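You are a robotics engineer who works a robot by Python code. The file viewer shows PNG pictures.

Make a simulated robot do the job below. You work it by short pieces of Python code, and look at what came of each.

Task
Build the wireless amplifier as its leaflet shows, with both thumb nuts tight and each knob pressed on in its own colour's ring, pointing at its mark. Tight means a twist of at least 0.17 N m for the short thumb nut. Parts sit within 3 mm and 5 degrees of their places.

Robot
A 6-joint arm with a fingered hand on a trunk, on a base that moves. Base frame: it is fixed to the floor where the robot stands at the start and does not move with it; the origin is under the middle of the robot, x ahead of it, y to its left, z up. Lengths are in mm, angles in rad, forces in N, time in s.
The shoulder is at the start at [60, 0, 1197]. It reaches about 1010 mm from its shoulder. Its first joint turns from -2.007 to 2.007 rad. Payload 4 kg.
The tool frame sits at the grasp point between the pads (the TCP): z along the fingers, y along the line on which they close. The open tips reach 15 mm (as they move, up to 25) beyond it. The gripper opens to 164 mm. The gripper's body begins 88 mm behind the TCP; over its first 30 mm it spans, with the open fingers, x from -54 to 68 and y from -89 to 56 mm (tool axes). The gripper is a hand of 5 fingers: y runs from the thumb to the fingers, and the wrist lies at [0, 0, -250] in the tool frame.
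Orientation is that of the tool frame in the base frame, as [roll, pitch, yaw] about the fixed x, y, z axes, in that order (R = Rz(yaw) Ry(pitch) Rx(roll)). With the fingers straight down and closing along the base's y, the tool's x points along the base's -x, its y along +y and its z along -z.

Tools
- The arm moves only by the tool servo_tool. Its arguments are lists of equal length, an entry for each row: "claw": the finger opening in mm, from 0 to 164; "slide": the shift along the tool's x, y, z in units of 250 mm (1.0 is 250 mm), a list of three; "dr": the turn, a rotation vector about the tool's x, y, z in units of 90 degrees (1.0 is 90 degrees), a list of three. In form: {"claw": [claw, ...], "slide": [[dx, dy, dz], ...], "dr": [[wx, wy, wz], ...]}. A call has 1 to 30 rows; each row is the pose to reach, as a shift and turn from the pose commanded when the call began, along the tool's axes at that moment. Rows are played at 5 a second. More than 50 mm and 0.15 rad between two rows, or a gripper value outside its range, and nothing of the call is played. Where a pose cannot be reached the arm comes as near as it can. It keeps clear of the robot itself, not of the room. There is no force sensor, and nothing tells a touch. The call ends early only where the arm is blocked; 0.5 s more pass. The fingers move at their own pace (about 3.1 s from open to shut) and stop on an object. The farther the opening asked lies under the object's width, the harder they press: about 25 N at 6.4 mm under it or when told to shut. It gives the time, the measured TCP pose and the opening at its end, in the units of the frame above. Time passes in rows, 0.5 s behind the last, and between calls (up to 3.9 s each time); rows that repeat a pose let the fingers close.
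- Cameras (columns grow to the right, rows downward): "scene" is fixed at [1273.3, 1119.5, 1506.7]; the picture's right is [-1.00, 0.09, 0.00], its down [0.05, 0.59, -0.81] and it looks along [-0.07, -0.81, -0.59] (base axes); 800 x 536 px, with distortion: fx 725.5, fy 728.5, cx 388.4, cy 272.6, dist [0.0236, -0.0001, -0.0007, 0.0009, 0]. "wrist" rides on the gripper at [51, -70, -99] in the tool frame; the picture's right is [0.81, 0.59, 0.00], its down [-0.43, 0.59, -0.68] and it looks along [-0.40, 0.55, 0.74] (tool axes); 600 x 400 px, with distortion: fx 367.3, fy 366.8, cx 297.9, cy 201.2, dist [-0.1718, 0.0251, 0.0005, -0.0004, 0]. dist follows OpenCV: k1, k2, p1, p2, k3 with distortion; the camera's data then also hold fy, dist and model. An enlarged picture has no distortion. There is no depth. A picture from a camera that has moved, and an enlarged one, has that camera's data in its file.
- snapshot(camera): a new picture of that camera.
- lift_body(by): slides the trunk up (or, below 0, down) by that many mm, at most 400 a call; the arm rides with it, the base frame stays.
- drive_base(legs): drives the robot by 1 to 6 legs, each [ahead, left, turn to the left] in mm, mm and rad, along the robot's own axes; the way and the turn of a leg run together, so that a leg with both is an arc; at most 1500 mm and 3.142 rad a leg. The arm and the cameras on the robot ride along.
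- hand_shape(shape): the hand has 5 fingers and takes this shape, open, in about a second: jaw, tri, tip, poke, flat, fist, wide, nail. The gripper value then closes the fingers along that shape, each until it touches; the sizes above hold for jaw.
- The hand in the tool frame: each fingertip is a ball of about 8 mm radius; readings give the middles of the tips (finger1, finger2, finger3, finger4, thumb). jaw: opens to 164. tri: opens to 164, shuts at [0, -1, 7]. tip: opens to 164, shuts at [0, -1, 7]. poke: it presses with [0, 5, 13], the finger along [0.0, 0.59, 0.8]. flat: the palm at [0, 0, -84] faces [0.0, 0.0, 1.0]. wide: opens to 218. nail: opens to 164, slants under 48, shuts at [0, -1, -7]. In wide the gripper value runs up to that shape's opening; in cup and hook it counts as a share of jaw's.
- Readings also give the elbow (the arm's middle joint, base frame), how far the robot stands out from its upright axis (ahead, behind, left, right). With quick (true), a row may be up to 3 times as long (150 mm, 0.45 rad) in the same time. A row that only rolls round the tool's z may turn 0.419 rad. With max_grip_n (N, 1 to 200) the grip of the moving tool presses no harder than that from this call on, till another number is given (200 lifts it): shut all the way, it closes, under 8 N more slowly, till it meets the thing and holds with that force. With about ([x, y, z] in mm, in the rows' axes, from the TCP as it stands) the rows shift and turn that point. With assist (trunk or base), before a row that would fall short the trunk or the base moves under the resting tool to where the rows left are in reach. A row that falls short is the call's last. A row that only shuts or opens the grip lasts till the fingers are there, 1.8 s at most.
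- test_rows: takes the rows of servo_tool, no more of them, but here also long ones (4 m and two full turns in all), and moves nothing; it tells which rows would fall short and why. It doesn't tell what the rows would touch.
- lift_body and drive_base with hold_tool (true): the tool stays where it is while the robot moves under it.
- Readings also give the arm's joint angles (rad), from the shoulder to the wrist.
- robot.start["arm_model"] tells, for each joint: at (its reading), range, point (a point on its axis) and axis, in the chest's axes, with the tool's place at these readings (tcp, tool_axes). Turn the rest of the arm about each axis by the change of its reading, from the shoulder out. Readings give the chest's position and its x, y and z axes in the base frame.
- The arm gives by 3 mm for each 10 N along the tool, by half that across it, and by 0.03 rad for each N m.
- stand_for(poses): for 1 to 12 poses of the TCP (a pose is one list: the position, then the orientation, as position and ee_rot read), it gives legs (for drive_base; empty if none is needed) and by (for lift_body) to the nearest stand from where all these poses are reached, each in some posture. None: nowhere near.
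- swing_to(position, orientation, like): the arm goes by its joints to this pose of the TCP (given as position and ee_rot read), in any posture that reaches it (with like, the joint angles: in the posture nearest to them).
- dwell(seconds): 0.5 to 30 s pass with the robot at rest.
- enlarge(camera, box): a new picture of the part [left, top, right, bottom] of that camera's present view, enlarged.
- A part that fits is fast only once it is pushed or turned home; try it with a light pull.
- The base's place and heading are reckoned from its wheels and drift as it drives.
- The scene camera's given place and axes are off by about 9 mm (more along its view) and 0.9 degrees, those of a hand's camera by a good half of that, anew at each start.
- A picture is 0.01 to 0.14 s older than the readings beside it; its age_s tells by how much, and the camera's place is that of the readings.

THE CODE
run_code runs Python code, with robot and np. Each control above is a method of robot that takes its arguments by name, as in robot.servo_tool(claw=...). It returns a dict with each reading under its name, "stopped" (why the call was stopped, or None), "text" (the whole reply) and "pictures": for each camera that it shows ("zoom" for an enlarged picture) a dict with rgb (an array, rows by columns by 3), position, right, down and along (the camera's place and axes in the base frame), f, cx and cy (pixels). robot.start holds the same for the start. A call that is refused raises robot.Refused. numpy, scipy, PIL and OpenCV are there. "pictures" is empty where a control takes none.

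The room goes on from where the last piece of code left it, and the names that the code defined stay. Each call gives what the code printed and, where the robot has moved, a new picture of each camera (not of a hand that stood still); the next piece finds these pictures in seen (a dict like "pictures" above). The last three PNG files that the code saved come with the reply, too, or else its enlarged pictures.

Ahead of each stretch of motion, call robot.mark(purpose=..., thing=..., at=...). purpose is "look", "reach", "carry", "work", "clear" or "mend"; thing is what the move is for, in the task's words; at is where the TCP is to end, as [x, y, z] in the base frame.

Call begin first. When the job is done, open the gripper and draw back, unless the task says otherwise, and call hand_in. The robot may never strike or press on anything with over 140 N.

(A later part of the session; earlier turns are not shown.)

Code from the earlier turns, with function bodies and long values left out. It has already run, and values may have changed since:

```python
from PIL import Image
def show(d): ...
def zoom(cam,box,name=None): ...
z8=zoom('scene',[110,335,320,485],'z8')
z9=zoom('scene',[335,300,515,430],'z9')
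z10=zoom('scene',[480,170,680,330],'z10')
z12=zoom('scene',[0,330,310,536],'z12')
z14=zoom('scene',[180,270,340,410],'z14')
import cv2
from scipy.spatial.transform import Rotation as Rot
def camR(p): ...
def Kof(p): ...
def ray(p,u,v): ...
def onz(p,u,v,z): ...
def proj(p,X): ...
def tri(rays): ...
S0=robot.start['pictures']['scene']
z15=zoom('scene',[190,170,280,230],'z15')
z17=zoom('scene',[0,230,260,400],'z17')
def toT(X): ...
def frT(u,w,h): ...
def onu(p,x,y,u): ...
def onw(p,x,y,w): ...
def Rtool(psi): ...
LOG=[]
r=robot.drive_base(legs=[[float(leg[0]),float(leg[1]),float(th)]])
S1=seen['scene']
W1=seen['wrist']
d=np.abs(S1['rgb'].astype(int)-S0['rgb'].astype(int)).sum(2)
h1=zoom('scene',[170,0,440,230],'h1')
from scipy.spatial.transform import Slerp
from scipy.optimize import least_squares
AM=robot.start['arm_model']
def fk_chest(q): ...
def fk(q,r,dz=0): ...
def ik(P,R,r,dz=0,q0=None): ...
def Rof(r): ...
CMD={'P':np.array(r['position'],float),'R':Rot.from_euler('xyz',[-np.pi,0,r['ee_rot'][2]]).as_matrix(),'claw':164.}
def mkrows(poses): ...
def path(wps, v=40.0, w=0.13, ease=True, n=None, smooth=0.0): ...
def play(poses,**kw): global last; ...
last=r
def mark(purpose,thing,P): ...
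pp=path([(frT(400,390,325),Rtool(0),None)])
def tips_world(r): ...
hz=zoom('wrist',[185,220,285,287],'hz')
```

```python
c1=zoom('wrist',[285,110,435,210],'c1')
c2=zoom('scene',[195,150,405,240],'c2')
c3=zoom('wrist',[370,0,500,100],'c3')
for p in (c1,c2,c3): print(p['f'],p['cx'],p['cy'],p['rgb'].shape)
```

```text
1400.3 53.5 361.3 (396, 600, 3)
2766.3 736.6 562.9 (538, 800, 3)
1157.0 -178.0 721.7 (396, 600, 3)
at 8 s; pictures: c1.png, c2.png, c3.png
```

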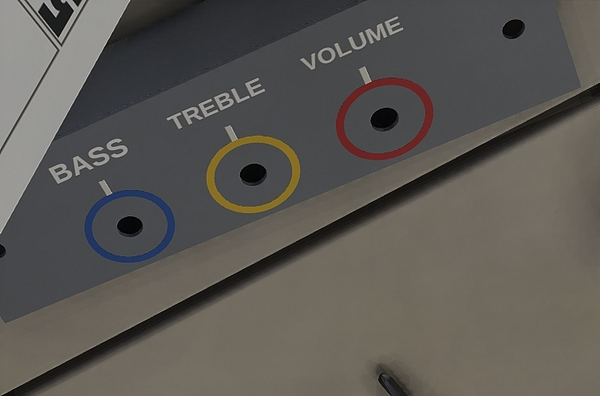

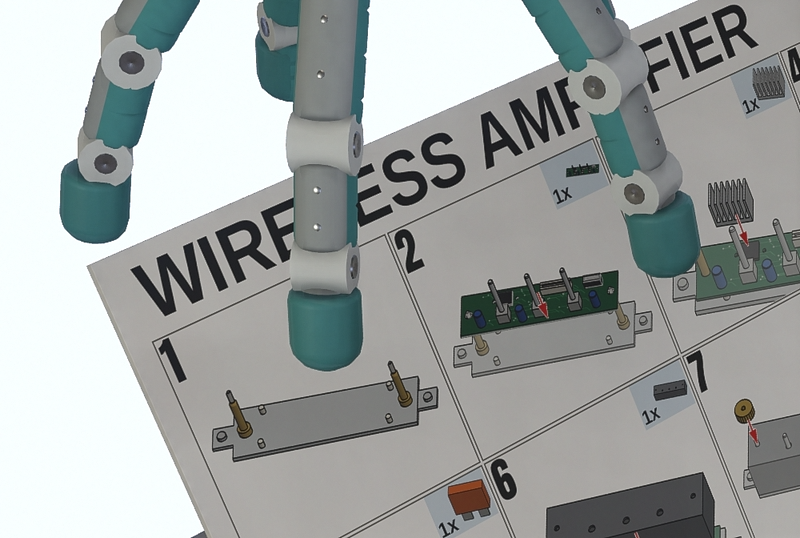

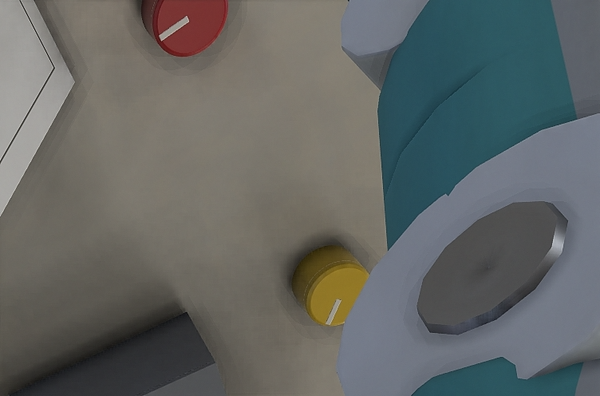

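```python
VIEWS={}   # id -> dict(kind,pos,R)
OBS=[]     # (view, name, xy normalised, sigma)
def nrm(p,u,v):
    return cv2.undistortPointsIter(np.array([[[u,v]]],float),Kof(p),np.array(p.get('dist',np.zeros(5)),float),None,None,(3,100,1e-9))[0,0]
def addview(i,p,r=None):
    VIEWS[i]=dict(kind='scene' if i=='S' else 'wrist',pos=np.array(p['position'],float),R=camR(p),r=r)
def ob(i,p,name,u,v,s=1.5):
    global OBS
    OBS=[o for o in OBS if not(o[0]==i and o[1]==name)]
    OBS.append((i,name,nrm(p,u,v),s/p['f']))
KNOWN={}  # name -> (X, sigma)
addview('S',S0);addview('W1',W1,r)
for n,a1,a2 in [('cv_blue',(130,226),(231,147)),('cv_yel',(253,174),(286,214)),('cv_red',(384,119),(345,286)),('cv_h1',(513,29),(439,344))]:
    ob('W1',c1,n,*a1);ob('S',z8,n,*a2)
ob('W1',hz,'leafTL',300,220,2);ob('S',z15,'leafTL',255,214,3)
ob('W1',c3,'leafBL',75,84,2);ob('S',z14,'leafBL',603,527,3)
ob('W1',c3,'ymark_o',330,324);ob('S',z8,'ymark_o',560,474)
ob('W1',c3,'ymark_i',339,300);ob('S',z8,'ymark_i',587,473)
ob('W1',c1,'driver',380,370,2);ob('S',z12,'driver',211,367,2)
tw=tips_world(r)
for k,uv in [(0,(664,250)),(1,(325,342)),(2,(95,216)),(3,(286,74))]:
    ob('S',c2,'tipW1_%d'%k,*uv,4);KNOWN['tipW1_%d'%k]=(tw[k],1.5)
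CAL={'S':np.zeros(6),'mount':np.zeros(6)};LM={}
def campose(i,cal=None):
    cal=cal or CAL;v=VIEWS[i];R=v['R'];t=v['pos']
    if v['kind']=='wrist':
        d=cal.get(i,np.zeros(6));t=t+d[:3];R=Rot.from_rotvec(d[3:]).as_matrix()@R
        d=cal['mount']
    else: d=cal['S']
    return t+R@d[:3],R@Rot.from_rotvec(d[3:]).as_matrix()
EXTRA=[]  # functions of (cal,lm) giving residuals
def solve(verbose=True):
    from collections import Counter
    cnt=Counter(o[1] for o in OBS);names=sorted(n for n in cnt if cnt[n]>=2 or n in KNOWN)
    vs=[i for i in VIEWS if VIEWS[i]['kind']=='wrist' and any(o[0]==i for o in OBS)];keys=['S','mount']+vs
    for n in names:
        if n not in LM:
            if n in KNOWN: LM[n]=np.array(KNOWN[n][0],float)
            else:
                rs=[]
                for o in OBS:
                    if o[1]==n:
                        t,R=campose(o[0]);d=R@np.r_[o[2],1];rs.append((t,d/np.linalg.norm(d)))
                LM[n]=tri(rs)[0]
    x0=np.r_[np.concatenate([CAL.get(k,np.zeros(6)) for k in keys]),np.concatenate([LM[n] for n in names])]
    obs=[o for o in OBS if o[1] in names]
    def un(x): return {k:x[6*j:6*j+6] for j,k in enumerate(keys)},{n:x[6*len(keys)+3*j:6*len(keys)+3*j+3] for j,n in enumerate(names)}
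    def f(x):
        cal,lm=un(x);cp={i:campose(i,cal) for i in ['S']+vs};res=[]
        for i,n,xy,s in obs:
            t,R=cp[i];X=R.T@(lm[n]-t);res.append((X[:2]/X[2]-xy)/s)
        res.append(cal['S']/np.array([20,20,8,.012,.02,.02]));res.append(cal['mount']/np.array([3,3,3,.006,.006,.006]))
        for i in vs: res.append(cal[i]/np.array([.7,.7,.7,.002,.002,.002]))
        for n in names:
            if n in KNOWN: res.append((lm[n]-KNOWN[n][0])/KNOWN[n][1])
        for e in EXTRA: res.append(np.atleast_1d(e(cal,lm)))
        return np.concatenate(res)
    sc=np.r_[np.tile([1,1,1,.002,.002,.002],len(keys)),np.ones(3*len(names))]
    s=least_squares(f,x0,x_scale=sc,loss='soft_l1',f_scale=2.);cal,lm=un(s.x);CAL.update(cal);LM.update(lm)
    if verbose:
        print('cost',s.cost,'n',len(s.fun));
        for k in keys: print(k,CAL[k][:3],CAL[k][3:]*1000)
        for j,o in enumerate(obs):
            e=s.fun[2*j:2*j+2]
            if np.abs(e).max()>2.5: print('  big',o[0],o[1],e)
    return s
def fix(p,i):
    q=dict(p);t,R=campose(i);q['position']=t;q['right'],q['down'],q['along']=R.T;return q
s=solve()
for n in LM: print(n,toT(LM[n]))
```

```text
cost 3.28322272743144 n 74
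S [7.84  4.519 2.176] [  3.468 -28.59  -28.269]
mount [-0.327  0.16  -1.712] [-0.086 -0.968  2.755]
W1 [-0.051 -0.026  0.072] [ 0.122  0.01  -0.293]
cv_blue [645.725 322.122  44.989]
cv_h1 [645.951 191.053  45.313]
cv_red [653.762 235.487  44.988]
cv_yel [649.709 278.867  45.051]
driver [786.9   289.906   7.028]
leafBL [526.182 177.782   7.768]
leafTL [530.783 326.362 267.017]
tipW1_0 [440.039 156.243 305.763]
tipW1_1 [542.944 184.335 304.75 ]
tipW1_2 [548.164 289.657 305.717]
tipW1_3 [448.951 326.372 305.683]
ymark_i [633.393 130.754  21.97 ]
ymark_o [640.048 136.078  22.456]
at 8 s; pictures: none, as the robot has not moved
```

```python
def FS(p): return fix(p,'S')
print([LM[n][2] for n in ('leafBL','driver')])
T=798
e1=onz(FS(z10),546,415,T);e2=onz(FS(z9),582,537,T);e3=onz(FS(S0),357,533,T)
print(e1,e2,e3)
pc=[onz(FS(z9),*uv,T+3) for uv in [(672,178),(284,487),(151,397),(542,105)]]
print(np.degrees(np.arctan2(*(pc[1]-pc[0])[1::-1])),np.degrees(np.arctan2(*(pc[2]-pc[3])[1::-1])),np.degrees(np.arctan2(*(e2-e1)[1::-1])),np.degrees(np.arctan2(*(pc[0]-pc[3])[1::-1])),np.degrees(np.arctan2(*(pc[1]-pc[2])[1::-1])))
print(np.linalg.norm(pc[1]-pc[0]),np.linalg.norm(pc[2]-pc[3]),np.linalg.norm(pc[0]-pc[3]),np.linalg.norm(pc[1]-pc[2]))
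O=e1[:2].copy();a=np.arctan2(*((pc[1]-pc[0])+(pc[2]-pc[3]))[1::-1])
U=np.array([np.cos(a),np.sin(a)]); Wd=np.array([np.sin(a),-np.cos(a)])
for n in LM: print(n,toT(LM[n]))
print([toT(x) for x in pc])
print('leaf R',toT(onz(FS(S0),501,272,T+3)),'back',toT(onz(FS(S0),62,363,T)),toT(onz(FS(S0),245,266,T)),'robot',toT([922,690,T]),'tcp',toT(CMD['P']))
```

```text
[np.float64(802.7683195859148), np.float64(802.0284381882651)]
[842.191 219.158 798.   ] [1127.659  492.543  798.   ] [1272.319  635.528  798.   ]
43.897179534533535 44.09585679231767 43.76140872152828 134.3161340894416 134.9374318255487
200.54986619040776 201.16738488787658 57.99539275639638 57.30572598113374
cv_blue [623.522 320.621  41.989]
cv_h1 [628.48  189.645  42.313]
cv_red [634.682 234.332  41.988]
cv_yel [629.066 277.538  42.051]
driver [765.769 293.521   4.028]
leafBL [509.267 172.06    4.768]
leafTL [508.503 320.709 264.017]
tipW1_0 [423.958 147.426 302.763]
tipW1_1 [525.782 179.213 301.75 ]
tipW1_2 [527.197 284.655 302.717]
tipW1_3 [426.724 317.765 302.683]
ymark_i [618.106 128.932  18.97 ]
ymark_o [624.565 134.493  19.456]
[array([244.738,  79.796,   3.   ]), array([445.288,  80.144,   3.   ]), array([446.228, 137.442,   3.   ]), array([245.061, 137.79 ,   3.   ])]
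leaf R [ 90.212 173.432   3.   ] back [691.271 493.293   0.   ] [369.203 496.329   0.   ] robot [ 384.468 -283.278    0.   ] tcp [453.688 232.696 309.5  ]
at 8 s; pictures: none, as the robot has not moved
```

```python
P=frT(370,395,315)
mark('reach','circuit board',P)
r=play(path([(P,Rtool(0),None)],w=0.14))
```

```text
t 11.0 cmd [370. 395. 315.] meas-cmd [-0.494 -2.131 -0.7  ] drot [0.002 0.002 0.003] width 164.1 chest z 1266.7 {"joints allow a turn about the tool's z of": [2.967, -2.967]}
t: 11.0
position: [1380.9, 193.2, 1112.3]
ee_rot: [-3.14, -0.002, 0.765]
width: 164.1
shape: jaw
fingertips: [[85.4, -28.5, 6.5], [53.0, 72.6, 8.1], [-53.4, 72.8, 6.0], [-84.6, -28.2, 6.9], [0.9, -91.2, 6.6]]
joint angles: [0.042, 0.641, 0.0, 1.435, 0.003, 1.065, -0.026]
elbow: [1124.7, 468.4, 1526.6]
joints allow a turn about the tool's z of: [2.967, -2.967]
trunk travel left (down, up): [-795.0, 195.0]
robot x, y, heading: [922.1, 689.8, -0.79]
stands out: [762.0, 346.0, 308.0, 315.0]
chest position: [924.0, 689.1, 1266.7]
chest axes: [[0.7046, -0.7096, -0.0018], [0.7096, 0.7047, -0.0007], [0.0018, -0.0008, 1.0]]
at 11 s; pictures: scene, wrist
```

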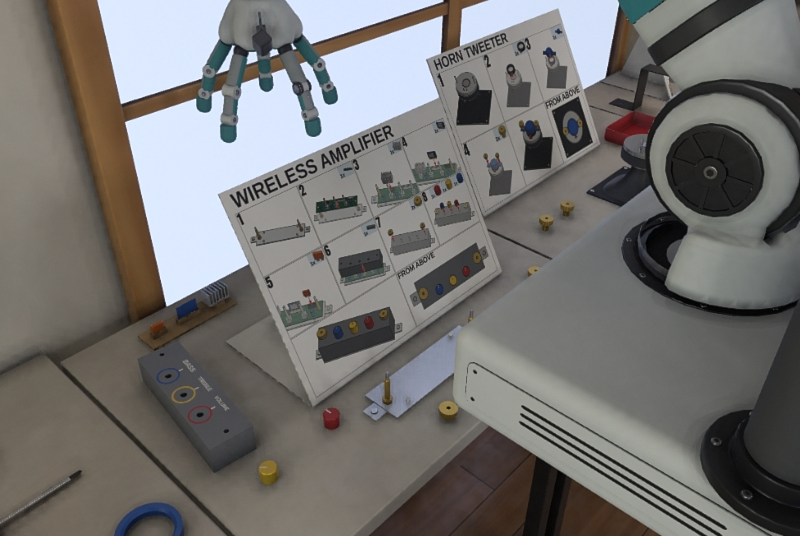

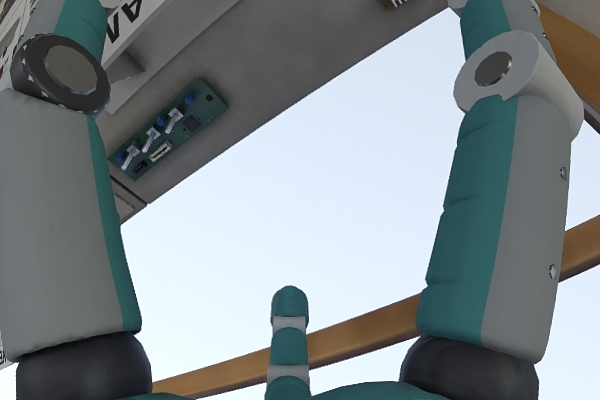

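```python
W2=seen['wrist'];addview('W2',W2,r)
b1=zoom('wrist',[95,70,250,185],'b1')
b2=zoom('wrist',[350,0,450,66],'b2')
b3=zoom('scene',[180,40,360,160],'b3')
```

```text
at 11 s; pictures: b1.png, b2.png, b3.png
```

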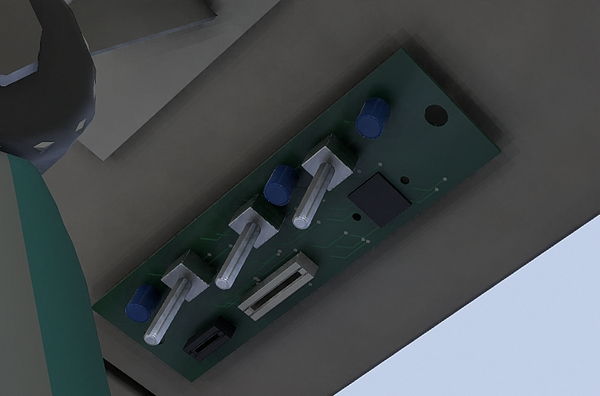

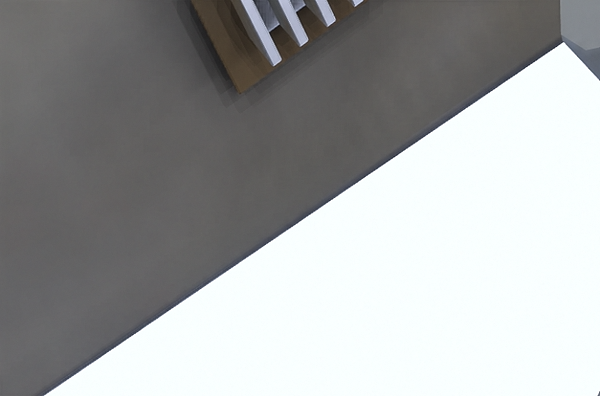

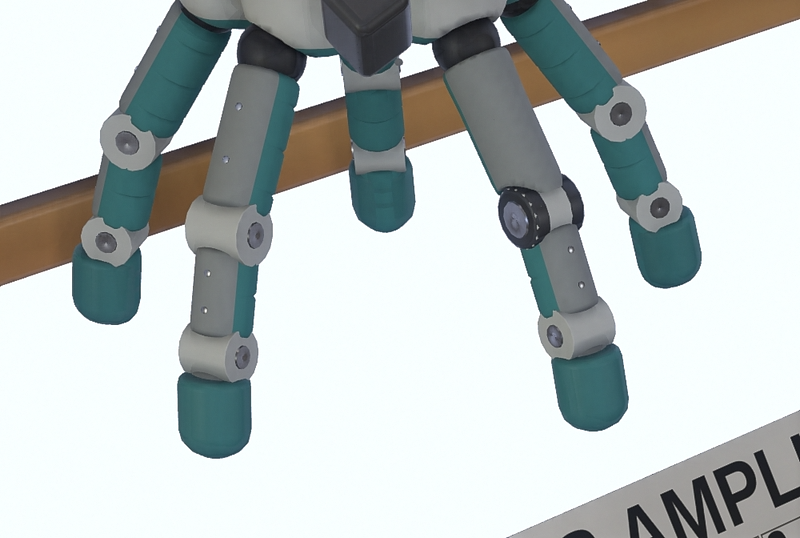

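```python
tw=tips_world(r); print(proj(FS(b3),tw))
for k,uv in [(0,(214,431)),(1,(107,299)),(2,(383,208)),(3,(668,263)),(4,(592,404))]:
    ob('S',b3,'tipW2_%d'%k,*uv,4);KNOWN['tipW2_%d'%k]=(tw[k],1.5)
ob('W2',b2,'hs_f1b',276,63,2)
s=solve()
B1=fix(b1,'W2')
for h in (2,6,10,15):
    c=[toT(onz(B1,*uv,T+h)) for uv in [(402,47),(501,152),(191,382),(92,306),(436,115)]]
    print(h,np.array(c)[:,:2].ravel(),np.linalg.norm(c[0]-c[1]),np.linalg.norm(c[2]-c[3]),np.linalg.norm(c[0]-c[3]),np.linalg.norm(c[1]-c[2]))
print('back edge',toT(onz(B1,333,395,T)),toT(onz(B1,599,214,T)),toT(onz(fix(b2,'W2'),45,395,T)),toT(onz(fix(b2,'W2'),563,42,T)))
print('leaf foot',toT(onz(B1,104,159,T+1)),toT(onz(B1,280,0,T+1)))
print('rack corner',toT(onz(fix(b2,'W2'),240,93,T+4)))
b4=zoom('wrist',[160,75,240,128],'b4')
b5=zoom('wrist',[100,125,185,182],'b5')
b6=zoom('wrist',[130,100,215,157],'b6')
```

```text
[[213.954 424.898]
 [101.284 297.869]
 [374.391 198.081]
 [656.746 258.269]
 [586.836 399.749]]
cost 5.195759144426393 n 105
S [12.178  8.074  4.118] [  8.739 -34.109 -30.358]
mount [-0.621  0.739 -2.252] [-0.182 -0.187 -0.074]
W1 [-0.042 -0.041  0.112] [-0.017 -0.023 -0.008]
W2 [-0.  0.  0.] [-0.  0. -0.]
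2 [220.008 396.228 219.935 449.352  21.318 449.989  22.505 397.222 210.533 422.92 ] 53.12404941526014 52.78050622579849 197.50587151106288 198.6179386386398
6 [221.941 395.511 221.868 448.123  25.166 448.754  26.342 396.496 212.557 421.946] 52.61183717937628 52.27160636965864 195.6015565132348 196.70290129573186
10 [223.874 394.794 223.802 446.894  29.015 447.519  30.179 395.769 214.581 420.972] 52.09962494349254 51.7627065135189 193.6972415154067 194.7878639528238
15 [226.29  393.898 226.219 445.357  33.826 445.974  34.975 394.861 217.112 419.754] 51.45935964863806 51.12658169334406 191.3168477681214 192.39406727418884
back edge [ 66.964 495.316   0.   ] [232.191 494.761   0.   ] [375.543 494.596   0.   ] [500.743 494.042   0.   ]
leaf foot [ 89.173 358.037   1.   ] [196.826 358.06    1.   ]
rack corner [441.638 461.493   4.   ]
at 11 s; pictures: b4.png, b5.png, b6.png
```

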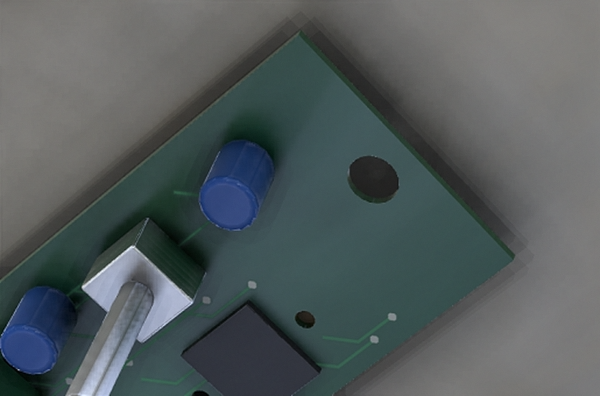

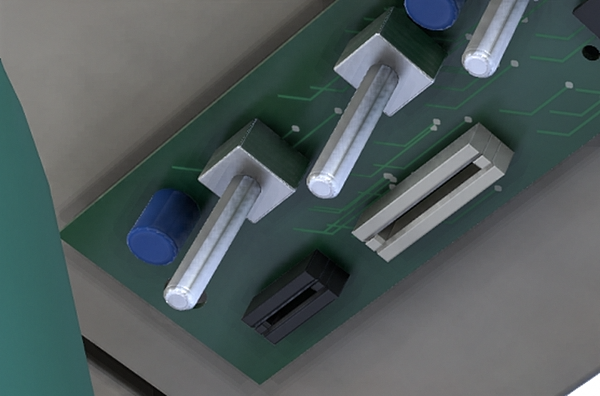

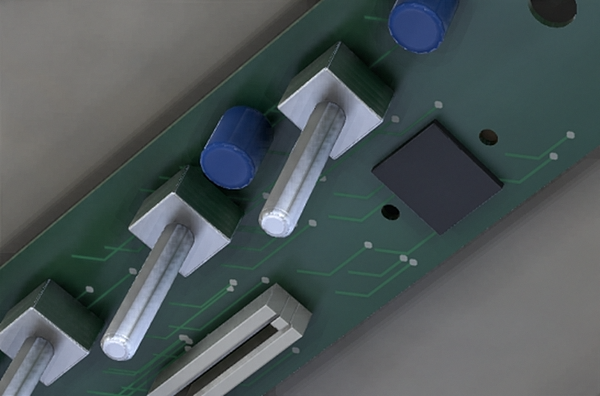

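```python
_play_skip=('text','pictures','t','position','ee_rot','width','shape','fingertips','joint angles','elbow','trunk travel left (down, up)','robot x, y, heading','stands out','chest position','chest axes','cmdP','cmdR',"joints allow a turn about the tool's z of")
def play(poses,**kw):
    global last
    for i in range(0,len(poses),30):
        ch=poses[i:i+30]
        last=robot.servo_tool(**mkrows(ch),**kw);LOG.append(last)
        CMD['P'],CMD['R'],CMD['claw']=ch[-1][0].copy(),ch[-1][1].copy(),ch[-1][2]
        last['cmdP']=CMD['P'].copy();last['cmdR']=CMD['R'].copy()
        extra={k:v for k,v in last.items() if k not in _play_skip and v is not None}
        print('t',last['t'],'cmd',toT(CMD['P']),'meas-cmd',toT(last['position'])-toT(CMD['P']),'drot',Rot.from_matrix(CMD['R'].T@Rof(last)).as_rotvec(),'width',last['width'],'chest z',last['chest position'][2],'q7',last['joint angles'][6],extra)
        if extra: print(last['text']);break
    return last
mark('reach','circuit board',frT(124,422,15))
r=robot.hand_shape(shape='tri');LOG.append(r);print(r['text'])
```

```text
t: 11.9
position: [1381.2, 192.5, 1113.6]
ee_rot: [-3.14, -0.002, 0.766]
width: 164.1
shape: tri
fingertips: [[108.8, -35.2, -8.6], [53.0, 72.6, 8.1], [-53.4, 72.8, 6.0], [-109.6, -34.7, -8.0], [0.9, -91.2, 6.6]]
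joint angles: [0.042, 0.642, 0.0, 1.433, 0.003, 1.066, -0.028]
elbow: [1127.4, 467.3, 1526.1]
trunk travel left (down, up): [-795.0, 195.0]
robot x, y, heading: [922.1, 689.8, -0.79]
stands out: [763.0, 346.0, 308.0, 315.0]
chest position: [924.1, 689.0, 1266.7]
chest axes: [[0.7046, -0.7096, -0.002], [0.7096, 0.7046, -0.0008], [0.0019, -0.0009, 1.0]]
at 12 s; pictures: scene, wrist
```

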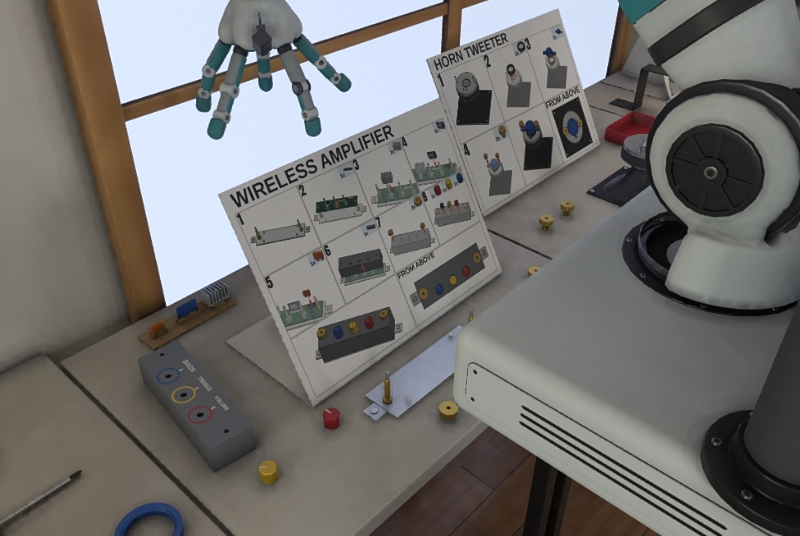

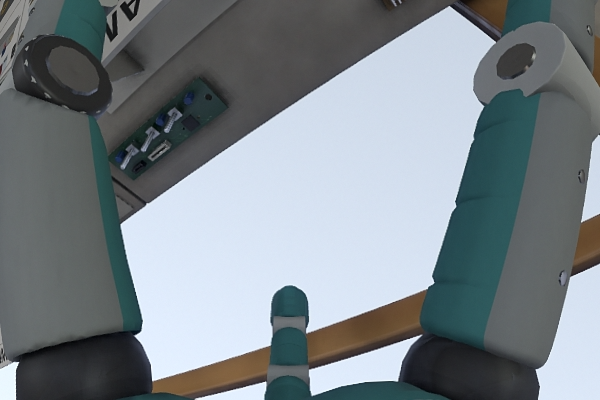

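```python
print(W2['position'],b1['position'],seen['wrist']['position'],W2['along'],b1['along'],seen['wrist']['along'])
addview('W2',b1,r)
def wh(p,u,v):
    o,d=ray(p,u,v);return np.array([toT(o)[1],toT(o)[2]]),np.array([d[:2]@Wd,d[2]])
def isect(A,B):
    t=np.linalg.solve(np.array([A[1],-B[1]]).T,B[0]-A[0]);return A[0]+t[0]*A[1]
Wf=fix(W2,'W2');Sf=FS(b3)
print('bar near-lower',isect(wh(Wf,350,319),wh(Sf,0,285)),'bar far-upper',isect(wh(Wf,350,357),wh(Sf,0,203)))
print('bar',isect(wh(Wf,590,219),wh(Sf,799,21)),isect(wh(Wf,590,280),wh(Sf,700,15)))
print('post',toT(onw(Wf,540,5,520)+0))
g1=zoom('scene',[215,0,305,60],'g1')
g2=zoom('wrist',[420,0,600,140],'g2')
```

```text
[1369.   278.8 1212.7] [1369.   278.8 1212.7] [1369.5  278.4 1212.7] [ 0.092 -0.669 -0.738] [ 0.092 -0.669 -0.738] [ 0.093 -0.669 -0.737]
bar near-lower [496.183 308.041] bar far-upper [466.589 345.647]
bar [489.285 311.878] [1243.095   -7.213]
post [  18.666 -400.173 -747.025]
at 12 s; pictures: g1.png, g2.png
```

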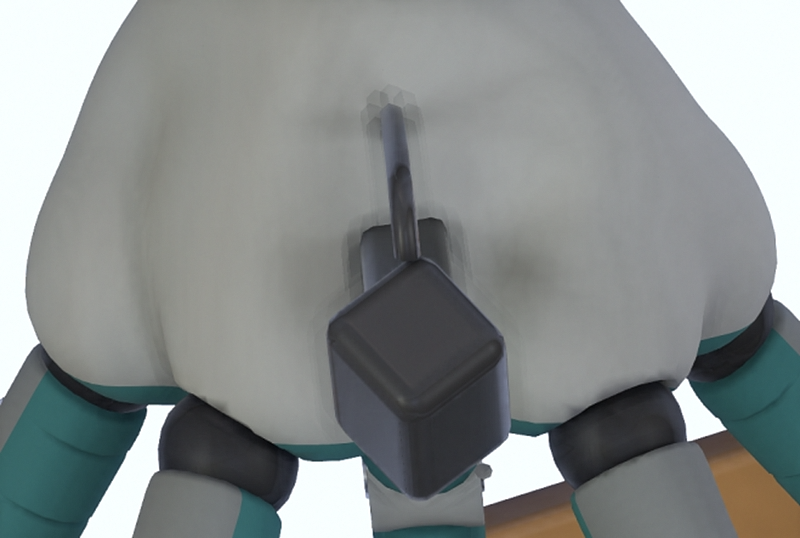

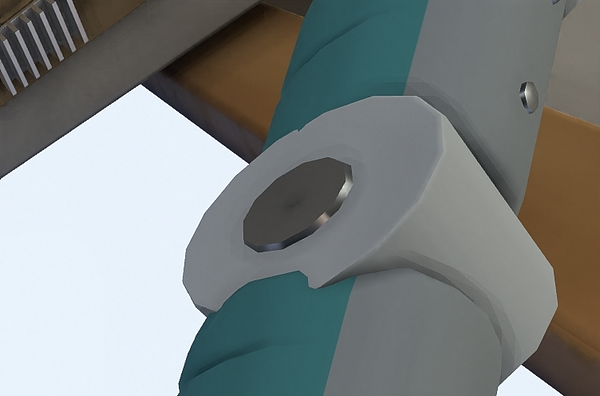

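```python
addview('W2b',g2,r);CAL['W2b']=np.zeros(6)
G2=fix(g2,'W2b')
def uw(p,u,v):
    o,d=ray(p,u,v);return toT(o)[:2],np.array([d[:2]@U,d[:2]@Wd])
Z=FS(z17)
for nm,sa in [('inner',(510,243)),('inner',(460,5)),('outer-front',(420,280)),('outer-wall',(402,290))]:
    print(nm,[isect(uw(Z,*sa),uw(G2,*g)) for g in [(140,84),(165,70),(262,3),(303,15)]])
print('other side',uw(G2,560,112),uw(G2,590,390))
im=g2['rgb'].astype(float);Image.fromarray(np.clip((im/255)**.5*300,0,255).astype(np.uint8)).resize((1200,792)).save('g2b.png')
```

```text
inner [array([512.634, 516.452]), array([518.532, 504.048]), array([536.221, 466.849]), array([536.594, 466.063])]
inner [array([512.076, 515.278]), array([517.947, 502.964]), array([535.56 , 466.024]), array([535.932, 465.243])]
outer-front [array([539.389, 572.809]), array([546.483, 555.839]), array([567.41 , 505.773]), array([567.847, 504.728])]
outer-wall [array([545.15 , 584.944]), array([552.471, 566.935]), array([573.994, 513.989]), array([574.442, 512.887])]
other side (array([420.558, 322.504]), array([0.43 , 0.535])) (array([420.558, 322.504]), array([0.36 , 0.724]))
at 12 s; pictures: g2b.png
```

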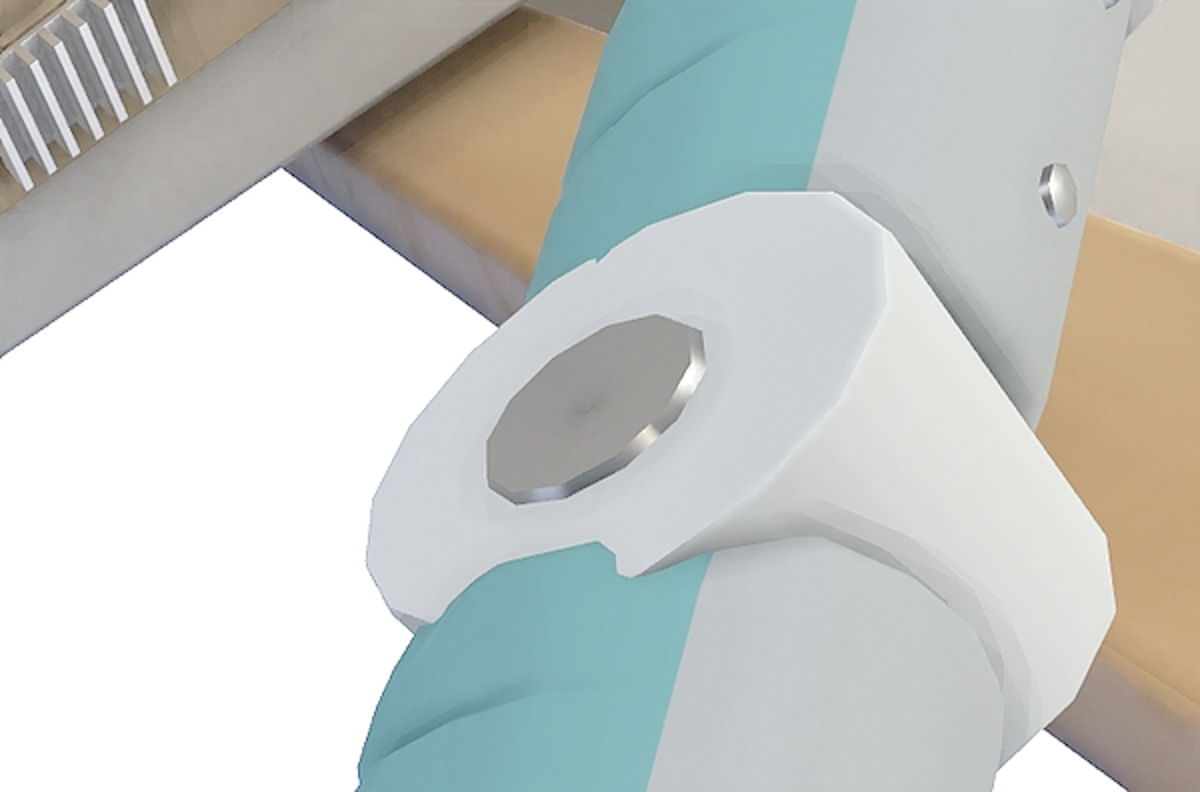

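```python
D=np.radians
mark('reach','circuit board',frT(124,421,125))
pp=path([(frT(215,418,305),Rtool(D(-16)),95),(frT(130,420,255),Rtool(D(-20)),84),(frT(124,421,125),Rtool(D(-20)),84)],v=35,smooth=0.8)
for P,R,c in pp: print(toT(P),c)
r=play(pp)
print(r['fingertips'],r['joint angles'])
```

```text
[359.074 396.621 314.295] 159.1362762008637
[335.662 400.095 312.785] 148.71401091700025
[304.445 404.727 310.771] 134.8176572051823
[273.229 409.36  308.757] 120.92130349336432
[242.021 413.983 306.711] 107.02494978154637
[212.068 417.344 300.233] 94.52507970840458
[184.079 418.728 286.811] 90.99849720519693
[156.828 419.369 270.781] 87.47191470198928
[136.144 419.909 250.791] 84.0
[128.519 420.247 222.922] 84.0
[127.062 420.49  191.335] 84.0
[125.604 420.733 159.747] 84.0
[124.51  420.915 136.056] 84.0
[124. 421. 125.] 84.0
t 15.7 cmd [124. 421. 125.] meas-cmd [-1.987 -2.014  2.8  ] drot [ 0.003 -0.    -0.004] width 82.7 chest z 1265.8 q7 -0.044 {}
[[113.2, -36.9, -11.7], [29.5, 39.1, 6.6], [-28.4, 39.6, 7.2], [-113.3, -37.7, -11.8], [0.2, -49.2, 5.7]] [0.403, 1.15, 0.0, 1.026, 0.0, 0.967, -0.044]
at 16 s; pictures: scene, wrist
```

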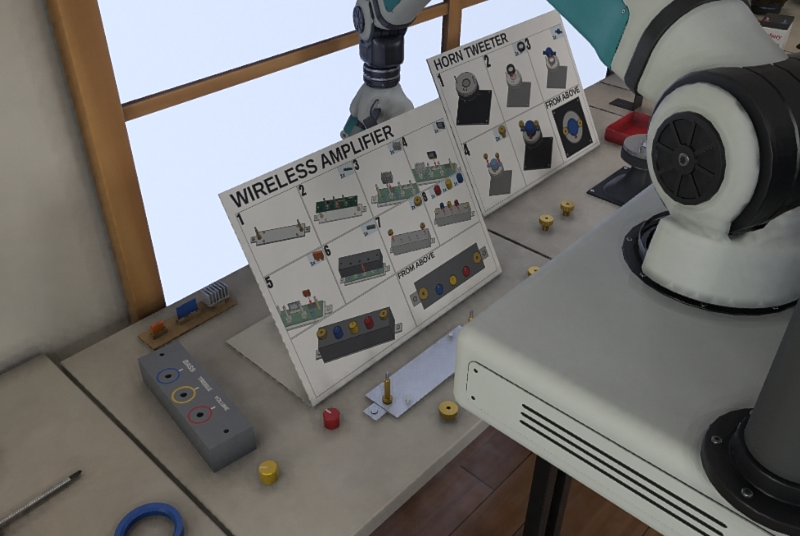

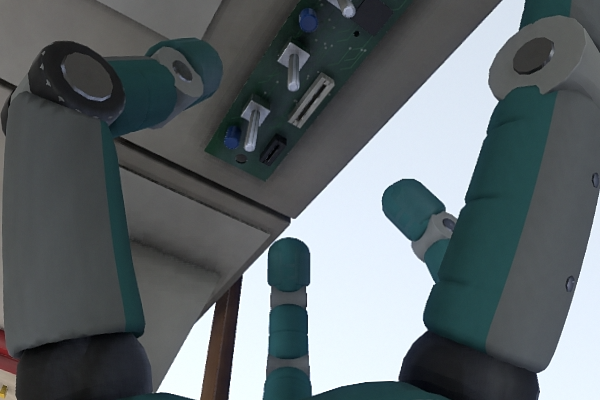

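```python
d1=zoom('wrist',[195,85,345,185],'d1')
d2=zoom('wrist',[265,0,415,100],'d2')
d3=zoom('wrist',[240,40,375,130],'d3')
addview('W3',d1,r)
print(toT(d1['position']),toT(seen['wrist']['position']),toT(np.array(r['position'])+Rof(r)@np.array([51,-70,-99])))
```

```text
[192.516 370.156 226.   ] [192.516 370.156 226.   ] [193.59  370.592 226.981]
at 16 s; pictures: d1.png, d2.png, d3.png
```

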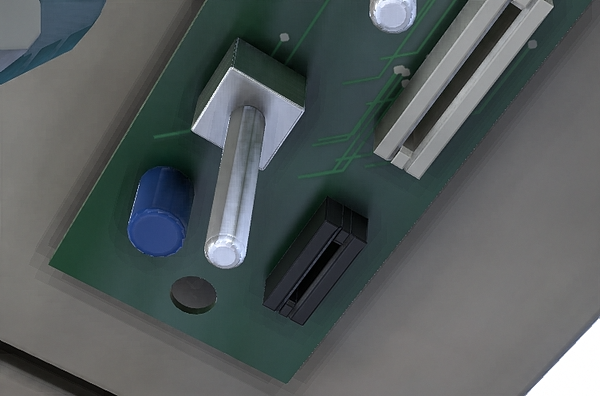

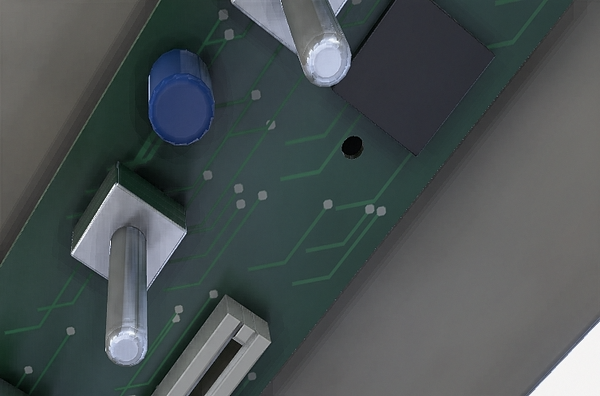

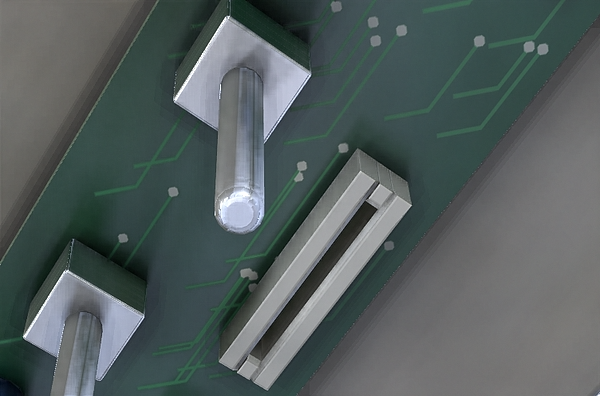

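```python
pairs=[('p_cFR',b5,(61,233),d1,(49,265)),('p_cBR',b5,(260,385),d1,(286,384)),
('p_shR',b5,(179,298),d1,(224,254)),('p_shY',b5,(320,187),d3,(237,214)),('p_shB',b6,(275,225),d2,(327,63)),
('p_hsR',b6,(390,212),d2,(352,147)),('p_chipBR',b6,(444,235),d2,(416,155)),('p_chipBL',b6,(503,184),d2,(494,56)),
('p_pad1',b6,(368,245),d2,(328,204)),('p_pad2',b6,(403,258),d2,(370,209)),('p_pad3',b6,(412,263),d2,(381,211)),('p_pad4',b6,(313,223),d2,(262,196)),
('p_sFR',b5,(352,233),d3,(218,363)),('p_sBR',b5,(388,262),d3,(267,390)),('p_sBL',b5,(505,173),d3,(411,205)),('p_sFL',b5,(468,142),d3,(361,170)),
('p_fFR',b5,(242,320),d1,(262,306)),('p_fBR',b5,(275,344),d1,(302,325)),('p_fBL',b5,(338,295),d1,(366,244)),('p_fFL',b5,(303,271),d1,(326,221)),
('p_rFR',b5,(198,179),d1,(191,129)),('p_rFL',b5,(241,146),d1,(232,67)),('p_rBL',b5,(295,190),d1,(305,109)),('p_rBR',b5,(251,223),d1,(262,170))]
for n,p1,a1,p2,a2 in pairs: ob('W2',p1,n,*a1);ob('W3',p2,n,*a2)
W3=seen['wrist']
ob('W2',W2,'tblBR',147.5,203.5,1);ob('W3',W3,'tblBR',290.5,218.5,1)
s=solve()
for n in LM:
    if n[:2]=='p_' or n=='tblBR': print(n,toT(LM[n]))
hp=np.mean([LM[n][2] for n in LM if n.startswith('p_pad')]);print(hp-T)
print('holeR',toT(onz(fix(d1,'W3'),193,295,hp)),'holeL',toT(onz(fix(b4,'W2'),373,179,hp)),'cFL',toT(onz(fix(b4,'W2'),300,34,hp)),'cBL',toT(onz(fix(b4,'W2'),513,260,hp)),'hsL',toT(onz(fix(b4,'W2'),305,319,hp)))
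```

```text
cost 9.742814948489887 n 211
S [12.388  8.14   4.383] [  8.832 -34.433 -30.194]
mount [-1.086  0.816 -1.952] [-0.97   2.85  -0.029]
W1 [-0.064 -0.038  0.105] [ 0.     0.013 -0.036]
W2 [ 0.094 -0.094  0.031] [ 0.228  0.132 -0.076]
W3 [-0.094  0.094 -0.031] [-0.423 -0.243  0.324]
p_cBR [ 30.887 448.777  10.957]
p_cFR [ 27.094 398.058   6.113]
p_chipBL [179.738 443.437  10.493]
p_chipBR [162.052 443.836  10.666]
p_fBL [ 72.021 441.166  17.868]
p_fBR [ 50.337 441.177  18.299]
p_fFL [ 73.596 431.897  20.532]
p_fFR [ 49.507 432.955  17.684]
p_hsR [157.067 434.249  10.421]
p_pad1 [148.012 436.705  10.866]
p_pad2 [151.371 442.986  10.899]
p_pad3 [152.231 444.659  11.285]
p_pad4 [142.671 426.945  10.28 ]
p_rBL [ 90.441 417.455  21.624]
p_rBR [ 77.668 416.914  23.396]
p_rFL [ 89.649 404.285  20.53 ]
p_rFR [ 76.895 403.852  21.902]
p_sBL [125.732 441.366  17.647]
p_sBR [ 88.575 441.361  18.514]
p_sFL [126.084 431.783  18.454]
p_sFR [ 87.914 432.321  17.825]
p_shB [170.69  410.578  59.71 ]
p_shR [ 82.7   410.975  59.226]
p_shY [126.738 410.499  59.98 ]
tblBR [ -4.832 495.384  -4.987]
10.832520272777742
holeR [ 39.693 422.842  10.833] holeL [215.314 421.909  10.833] cFL [224.345 396.112  10.833] cBL [224.3   447.806  10.833] hsL [185.423 434.048  10.833]
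at 16 s; pictures: none, as the robot has not moved
```

```python
def bright(p,name,g=.55,sc=1.5,k=290):
    im=p['rgb'].astype(float);I=Image.fromarray(np.clip((im/255)**g*k,0,255).astype(np.uint8));I.resize((int(I.width*sc),int(I.height*sc)),Image.BICUBIC).save(name+'.png')
Image.fromarray(W2['rgb'][0:130,60:270]).resize((1260,780),Image.BICUBIC).point(lambda x:min(255,int((x/255)**.55*290))).save('t1.png')
bright(b1,'t2')
bright(W3,'t3')
print(toT(onz(fix(b1,'W2'),215,15,T+2)),toT(onz(fix(b1,'W2'),95,52,T+2)))
```

```text
[174.23  348.766   2.   ] [126.627 331.207   2.   ]
at 16 s; pictures: t1.png, t2.png, t3.png
```

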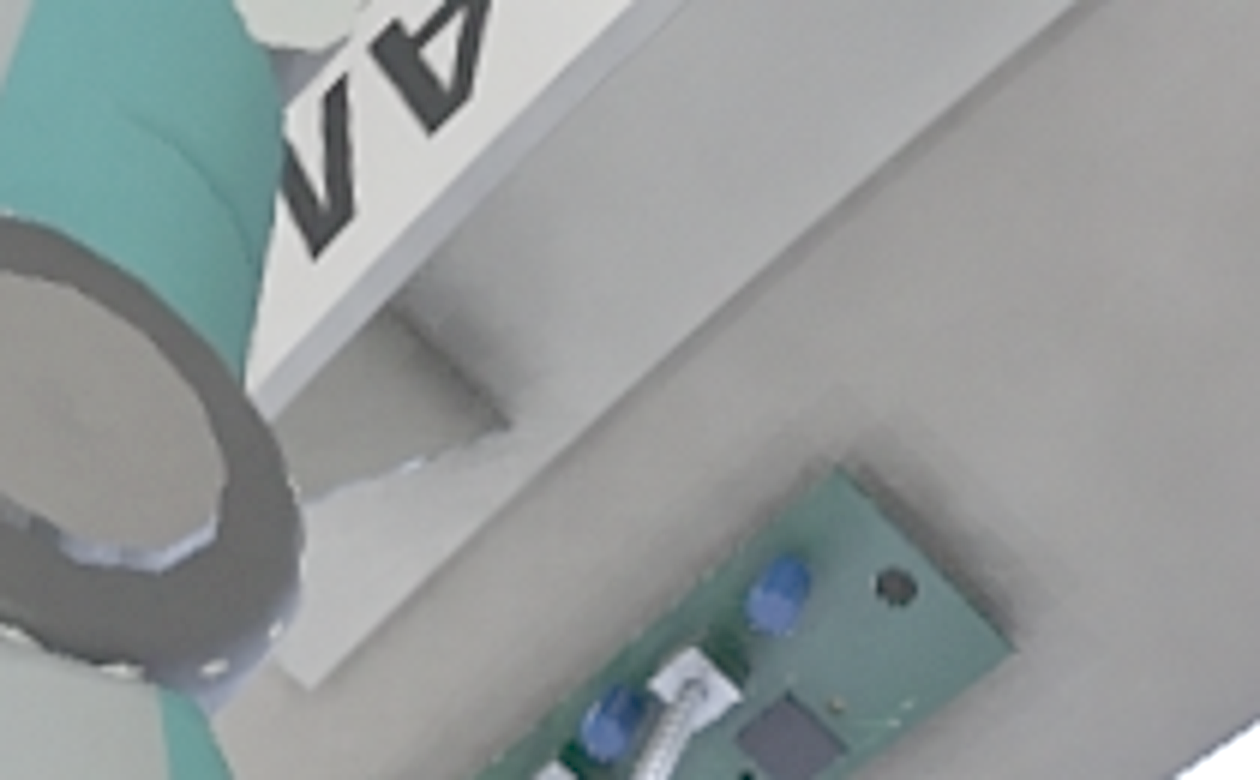

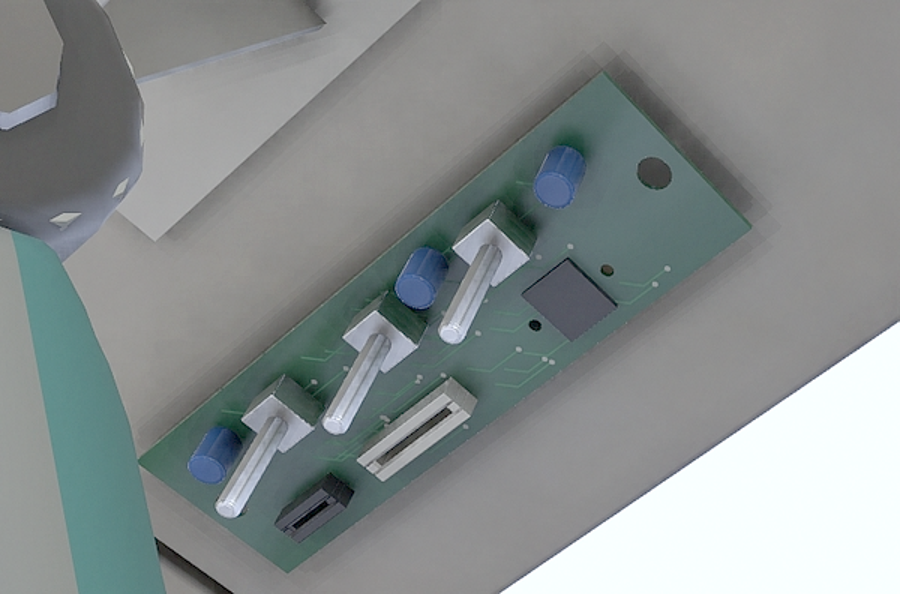

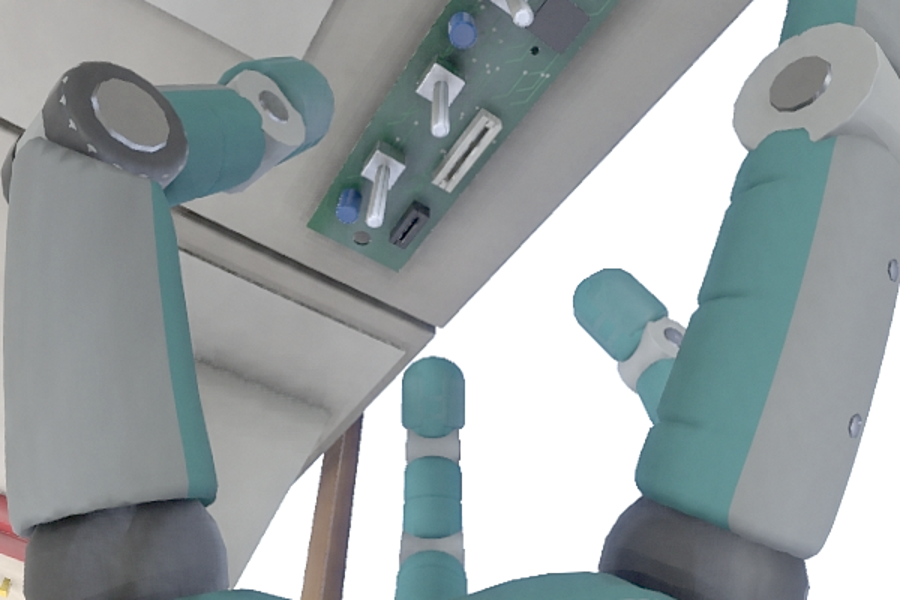

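```python
mark('reach','circuit board',frT(127.3,426,16))
pp=path([(frT(126,425,95),Rtool(D(-15)),84),(frT(128.5,427,50),Rtool(D(-0.3)),80),(frT(128.5,427,21),None,78)],v=25,w=0.11,smooth=0.5)
r=play(pp)
print(r['fingertips'],r['joint angles'])
```

```text
t 17.6 cmd [128.5 427.   21. ] meas-cmd [-3.212 -2.767  2.   ] drot [0.002 0.    0.001] width 78.4 chest z 1265.8 q7 -0.377 {}
[[113.2, -36.9, -11.7], [26.8, 38.8, 7.8], [-27.3, 38.8, 6.9], [-113.3, -37.7, -11.8], [-0.3, -47.0, 6.8]] [0.394, 1.382, 0.0, 0.86, 0.0, 0.897, -0.377]
at 18 s; pictures: scene, wrist
```

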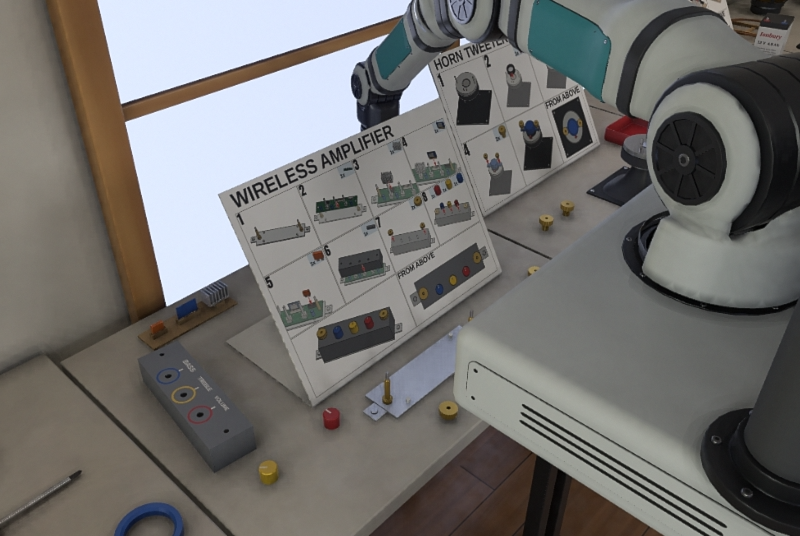

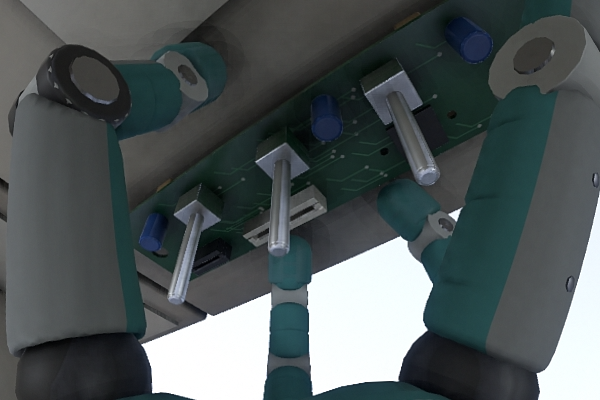

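```python
e1=zoom('wrist',[125,165,285,315],'e1')
e2=zoom('wrist',[230,120,410,270],'e2')
e3=zoom('wrist',[330,40,510,200],'e3')
addview('W4',e1,r)
for p,n in((e1,'e1'),(e2,'e2'),(e3,'e3')): bright(p,n)
print(toT(e1['position']),toT(np.array(r['position'])+Rof(r)@np.array([51,-70,-99])))
for p in (e1,e2,e3):
    q=fix(p,'W4')
    print({n:(proj(q,LM[n])[0]*1.5).round().tolist() for n in LM if n[:2]=='p_' and 0<proj(q,LM[n])[0,0]<600 and 0<proj(q,LM[n])[0,1]<400})
```

```text
[177.387 354.296 122.9  ] [176.698 354.692 122.111]
{'p_cBR': [382.0, 447.0], 'p_cFR': [61.0, 234.0], 'p_fBL': [550.0, 349.0], 'p_fBR': [427.0, 415.0], 'p_fFL': [502.0, 322.0], 'p_fFR': [375.0, 382.0], 'p_rBL': [516.0, 198.0], 'p_rBR': [425.0, 256.0], 'p_rFL': [420.0, 120.0], 'p_rFR': [330.0, 180.0], 'p_sBR': [653.0, 302.0], 'p_sFL': [868.0, 111.0], 'p_sFR': [597.0, 258.0], 'p_shR': [327.0, 503.0], 'p_shY': [724.0, 308.0]}
{'p_chipBR': [781.0, 150.0], 'p_fBL': [86.0, 536.0], 'p_fFL': [36.0, 508.0], 'p_hsR': [690.0, 108.0], 'p_pad1': [621.0, 172.0], 'p_pad2': [680.0, 197.0], 'p_pad3': [696.0, 206.0], 'p_pad4': [523.0, 130.0], 'p_rBL': [51.0, 380.0], 'p_sBL': [463.0, 342.0], 'p_sBR': [192.0, 487.0], 'p_sFL': [414.0, 290.0], 'p_sFR': [135.0, 442.0], 'p_shB': [859.0, 196.0], 'p_shY': [265.0, 493.0]}
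{'p_chipBL': [514.0, 368.0], 'p_chipBR': [366.0, 450.0], 'p_hsR': [287.0, 414.0], 'p_pad1': [228.0, 469.0], 'p_pad2': [279.0, 490.0], 'p_pad3': [293.0, 498.0], 'p_pad4': [143.0, 432.0], 'p_sFL': [50.0, 570.0], 'p_shB': [433.0, 490.0]}
at 18 s; pictures: e1.png, e2.png, e3.png
```

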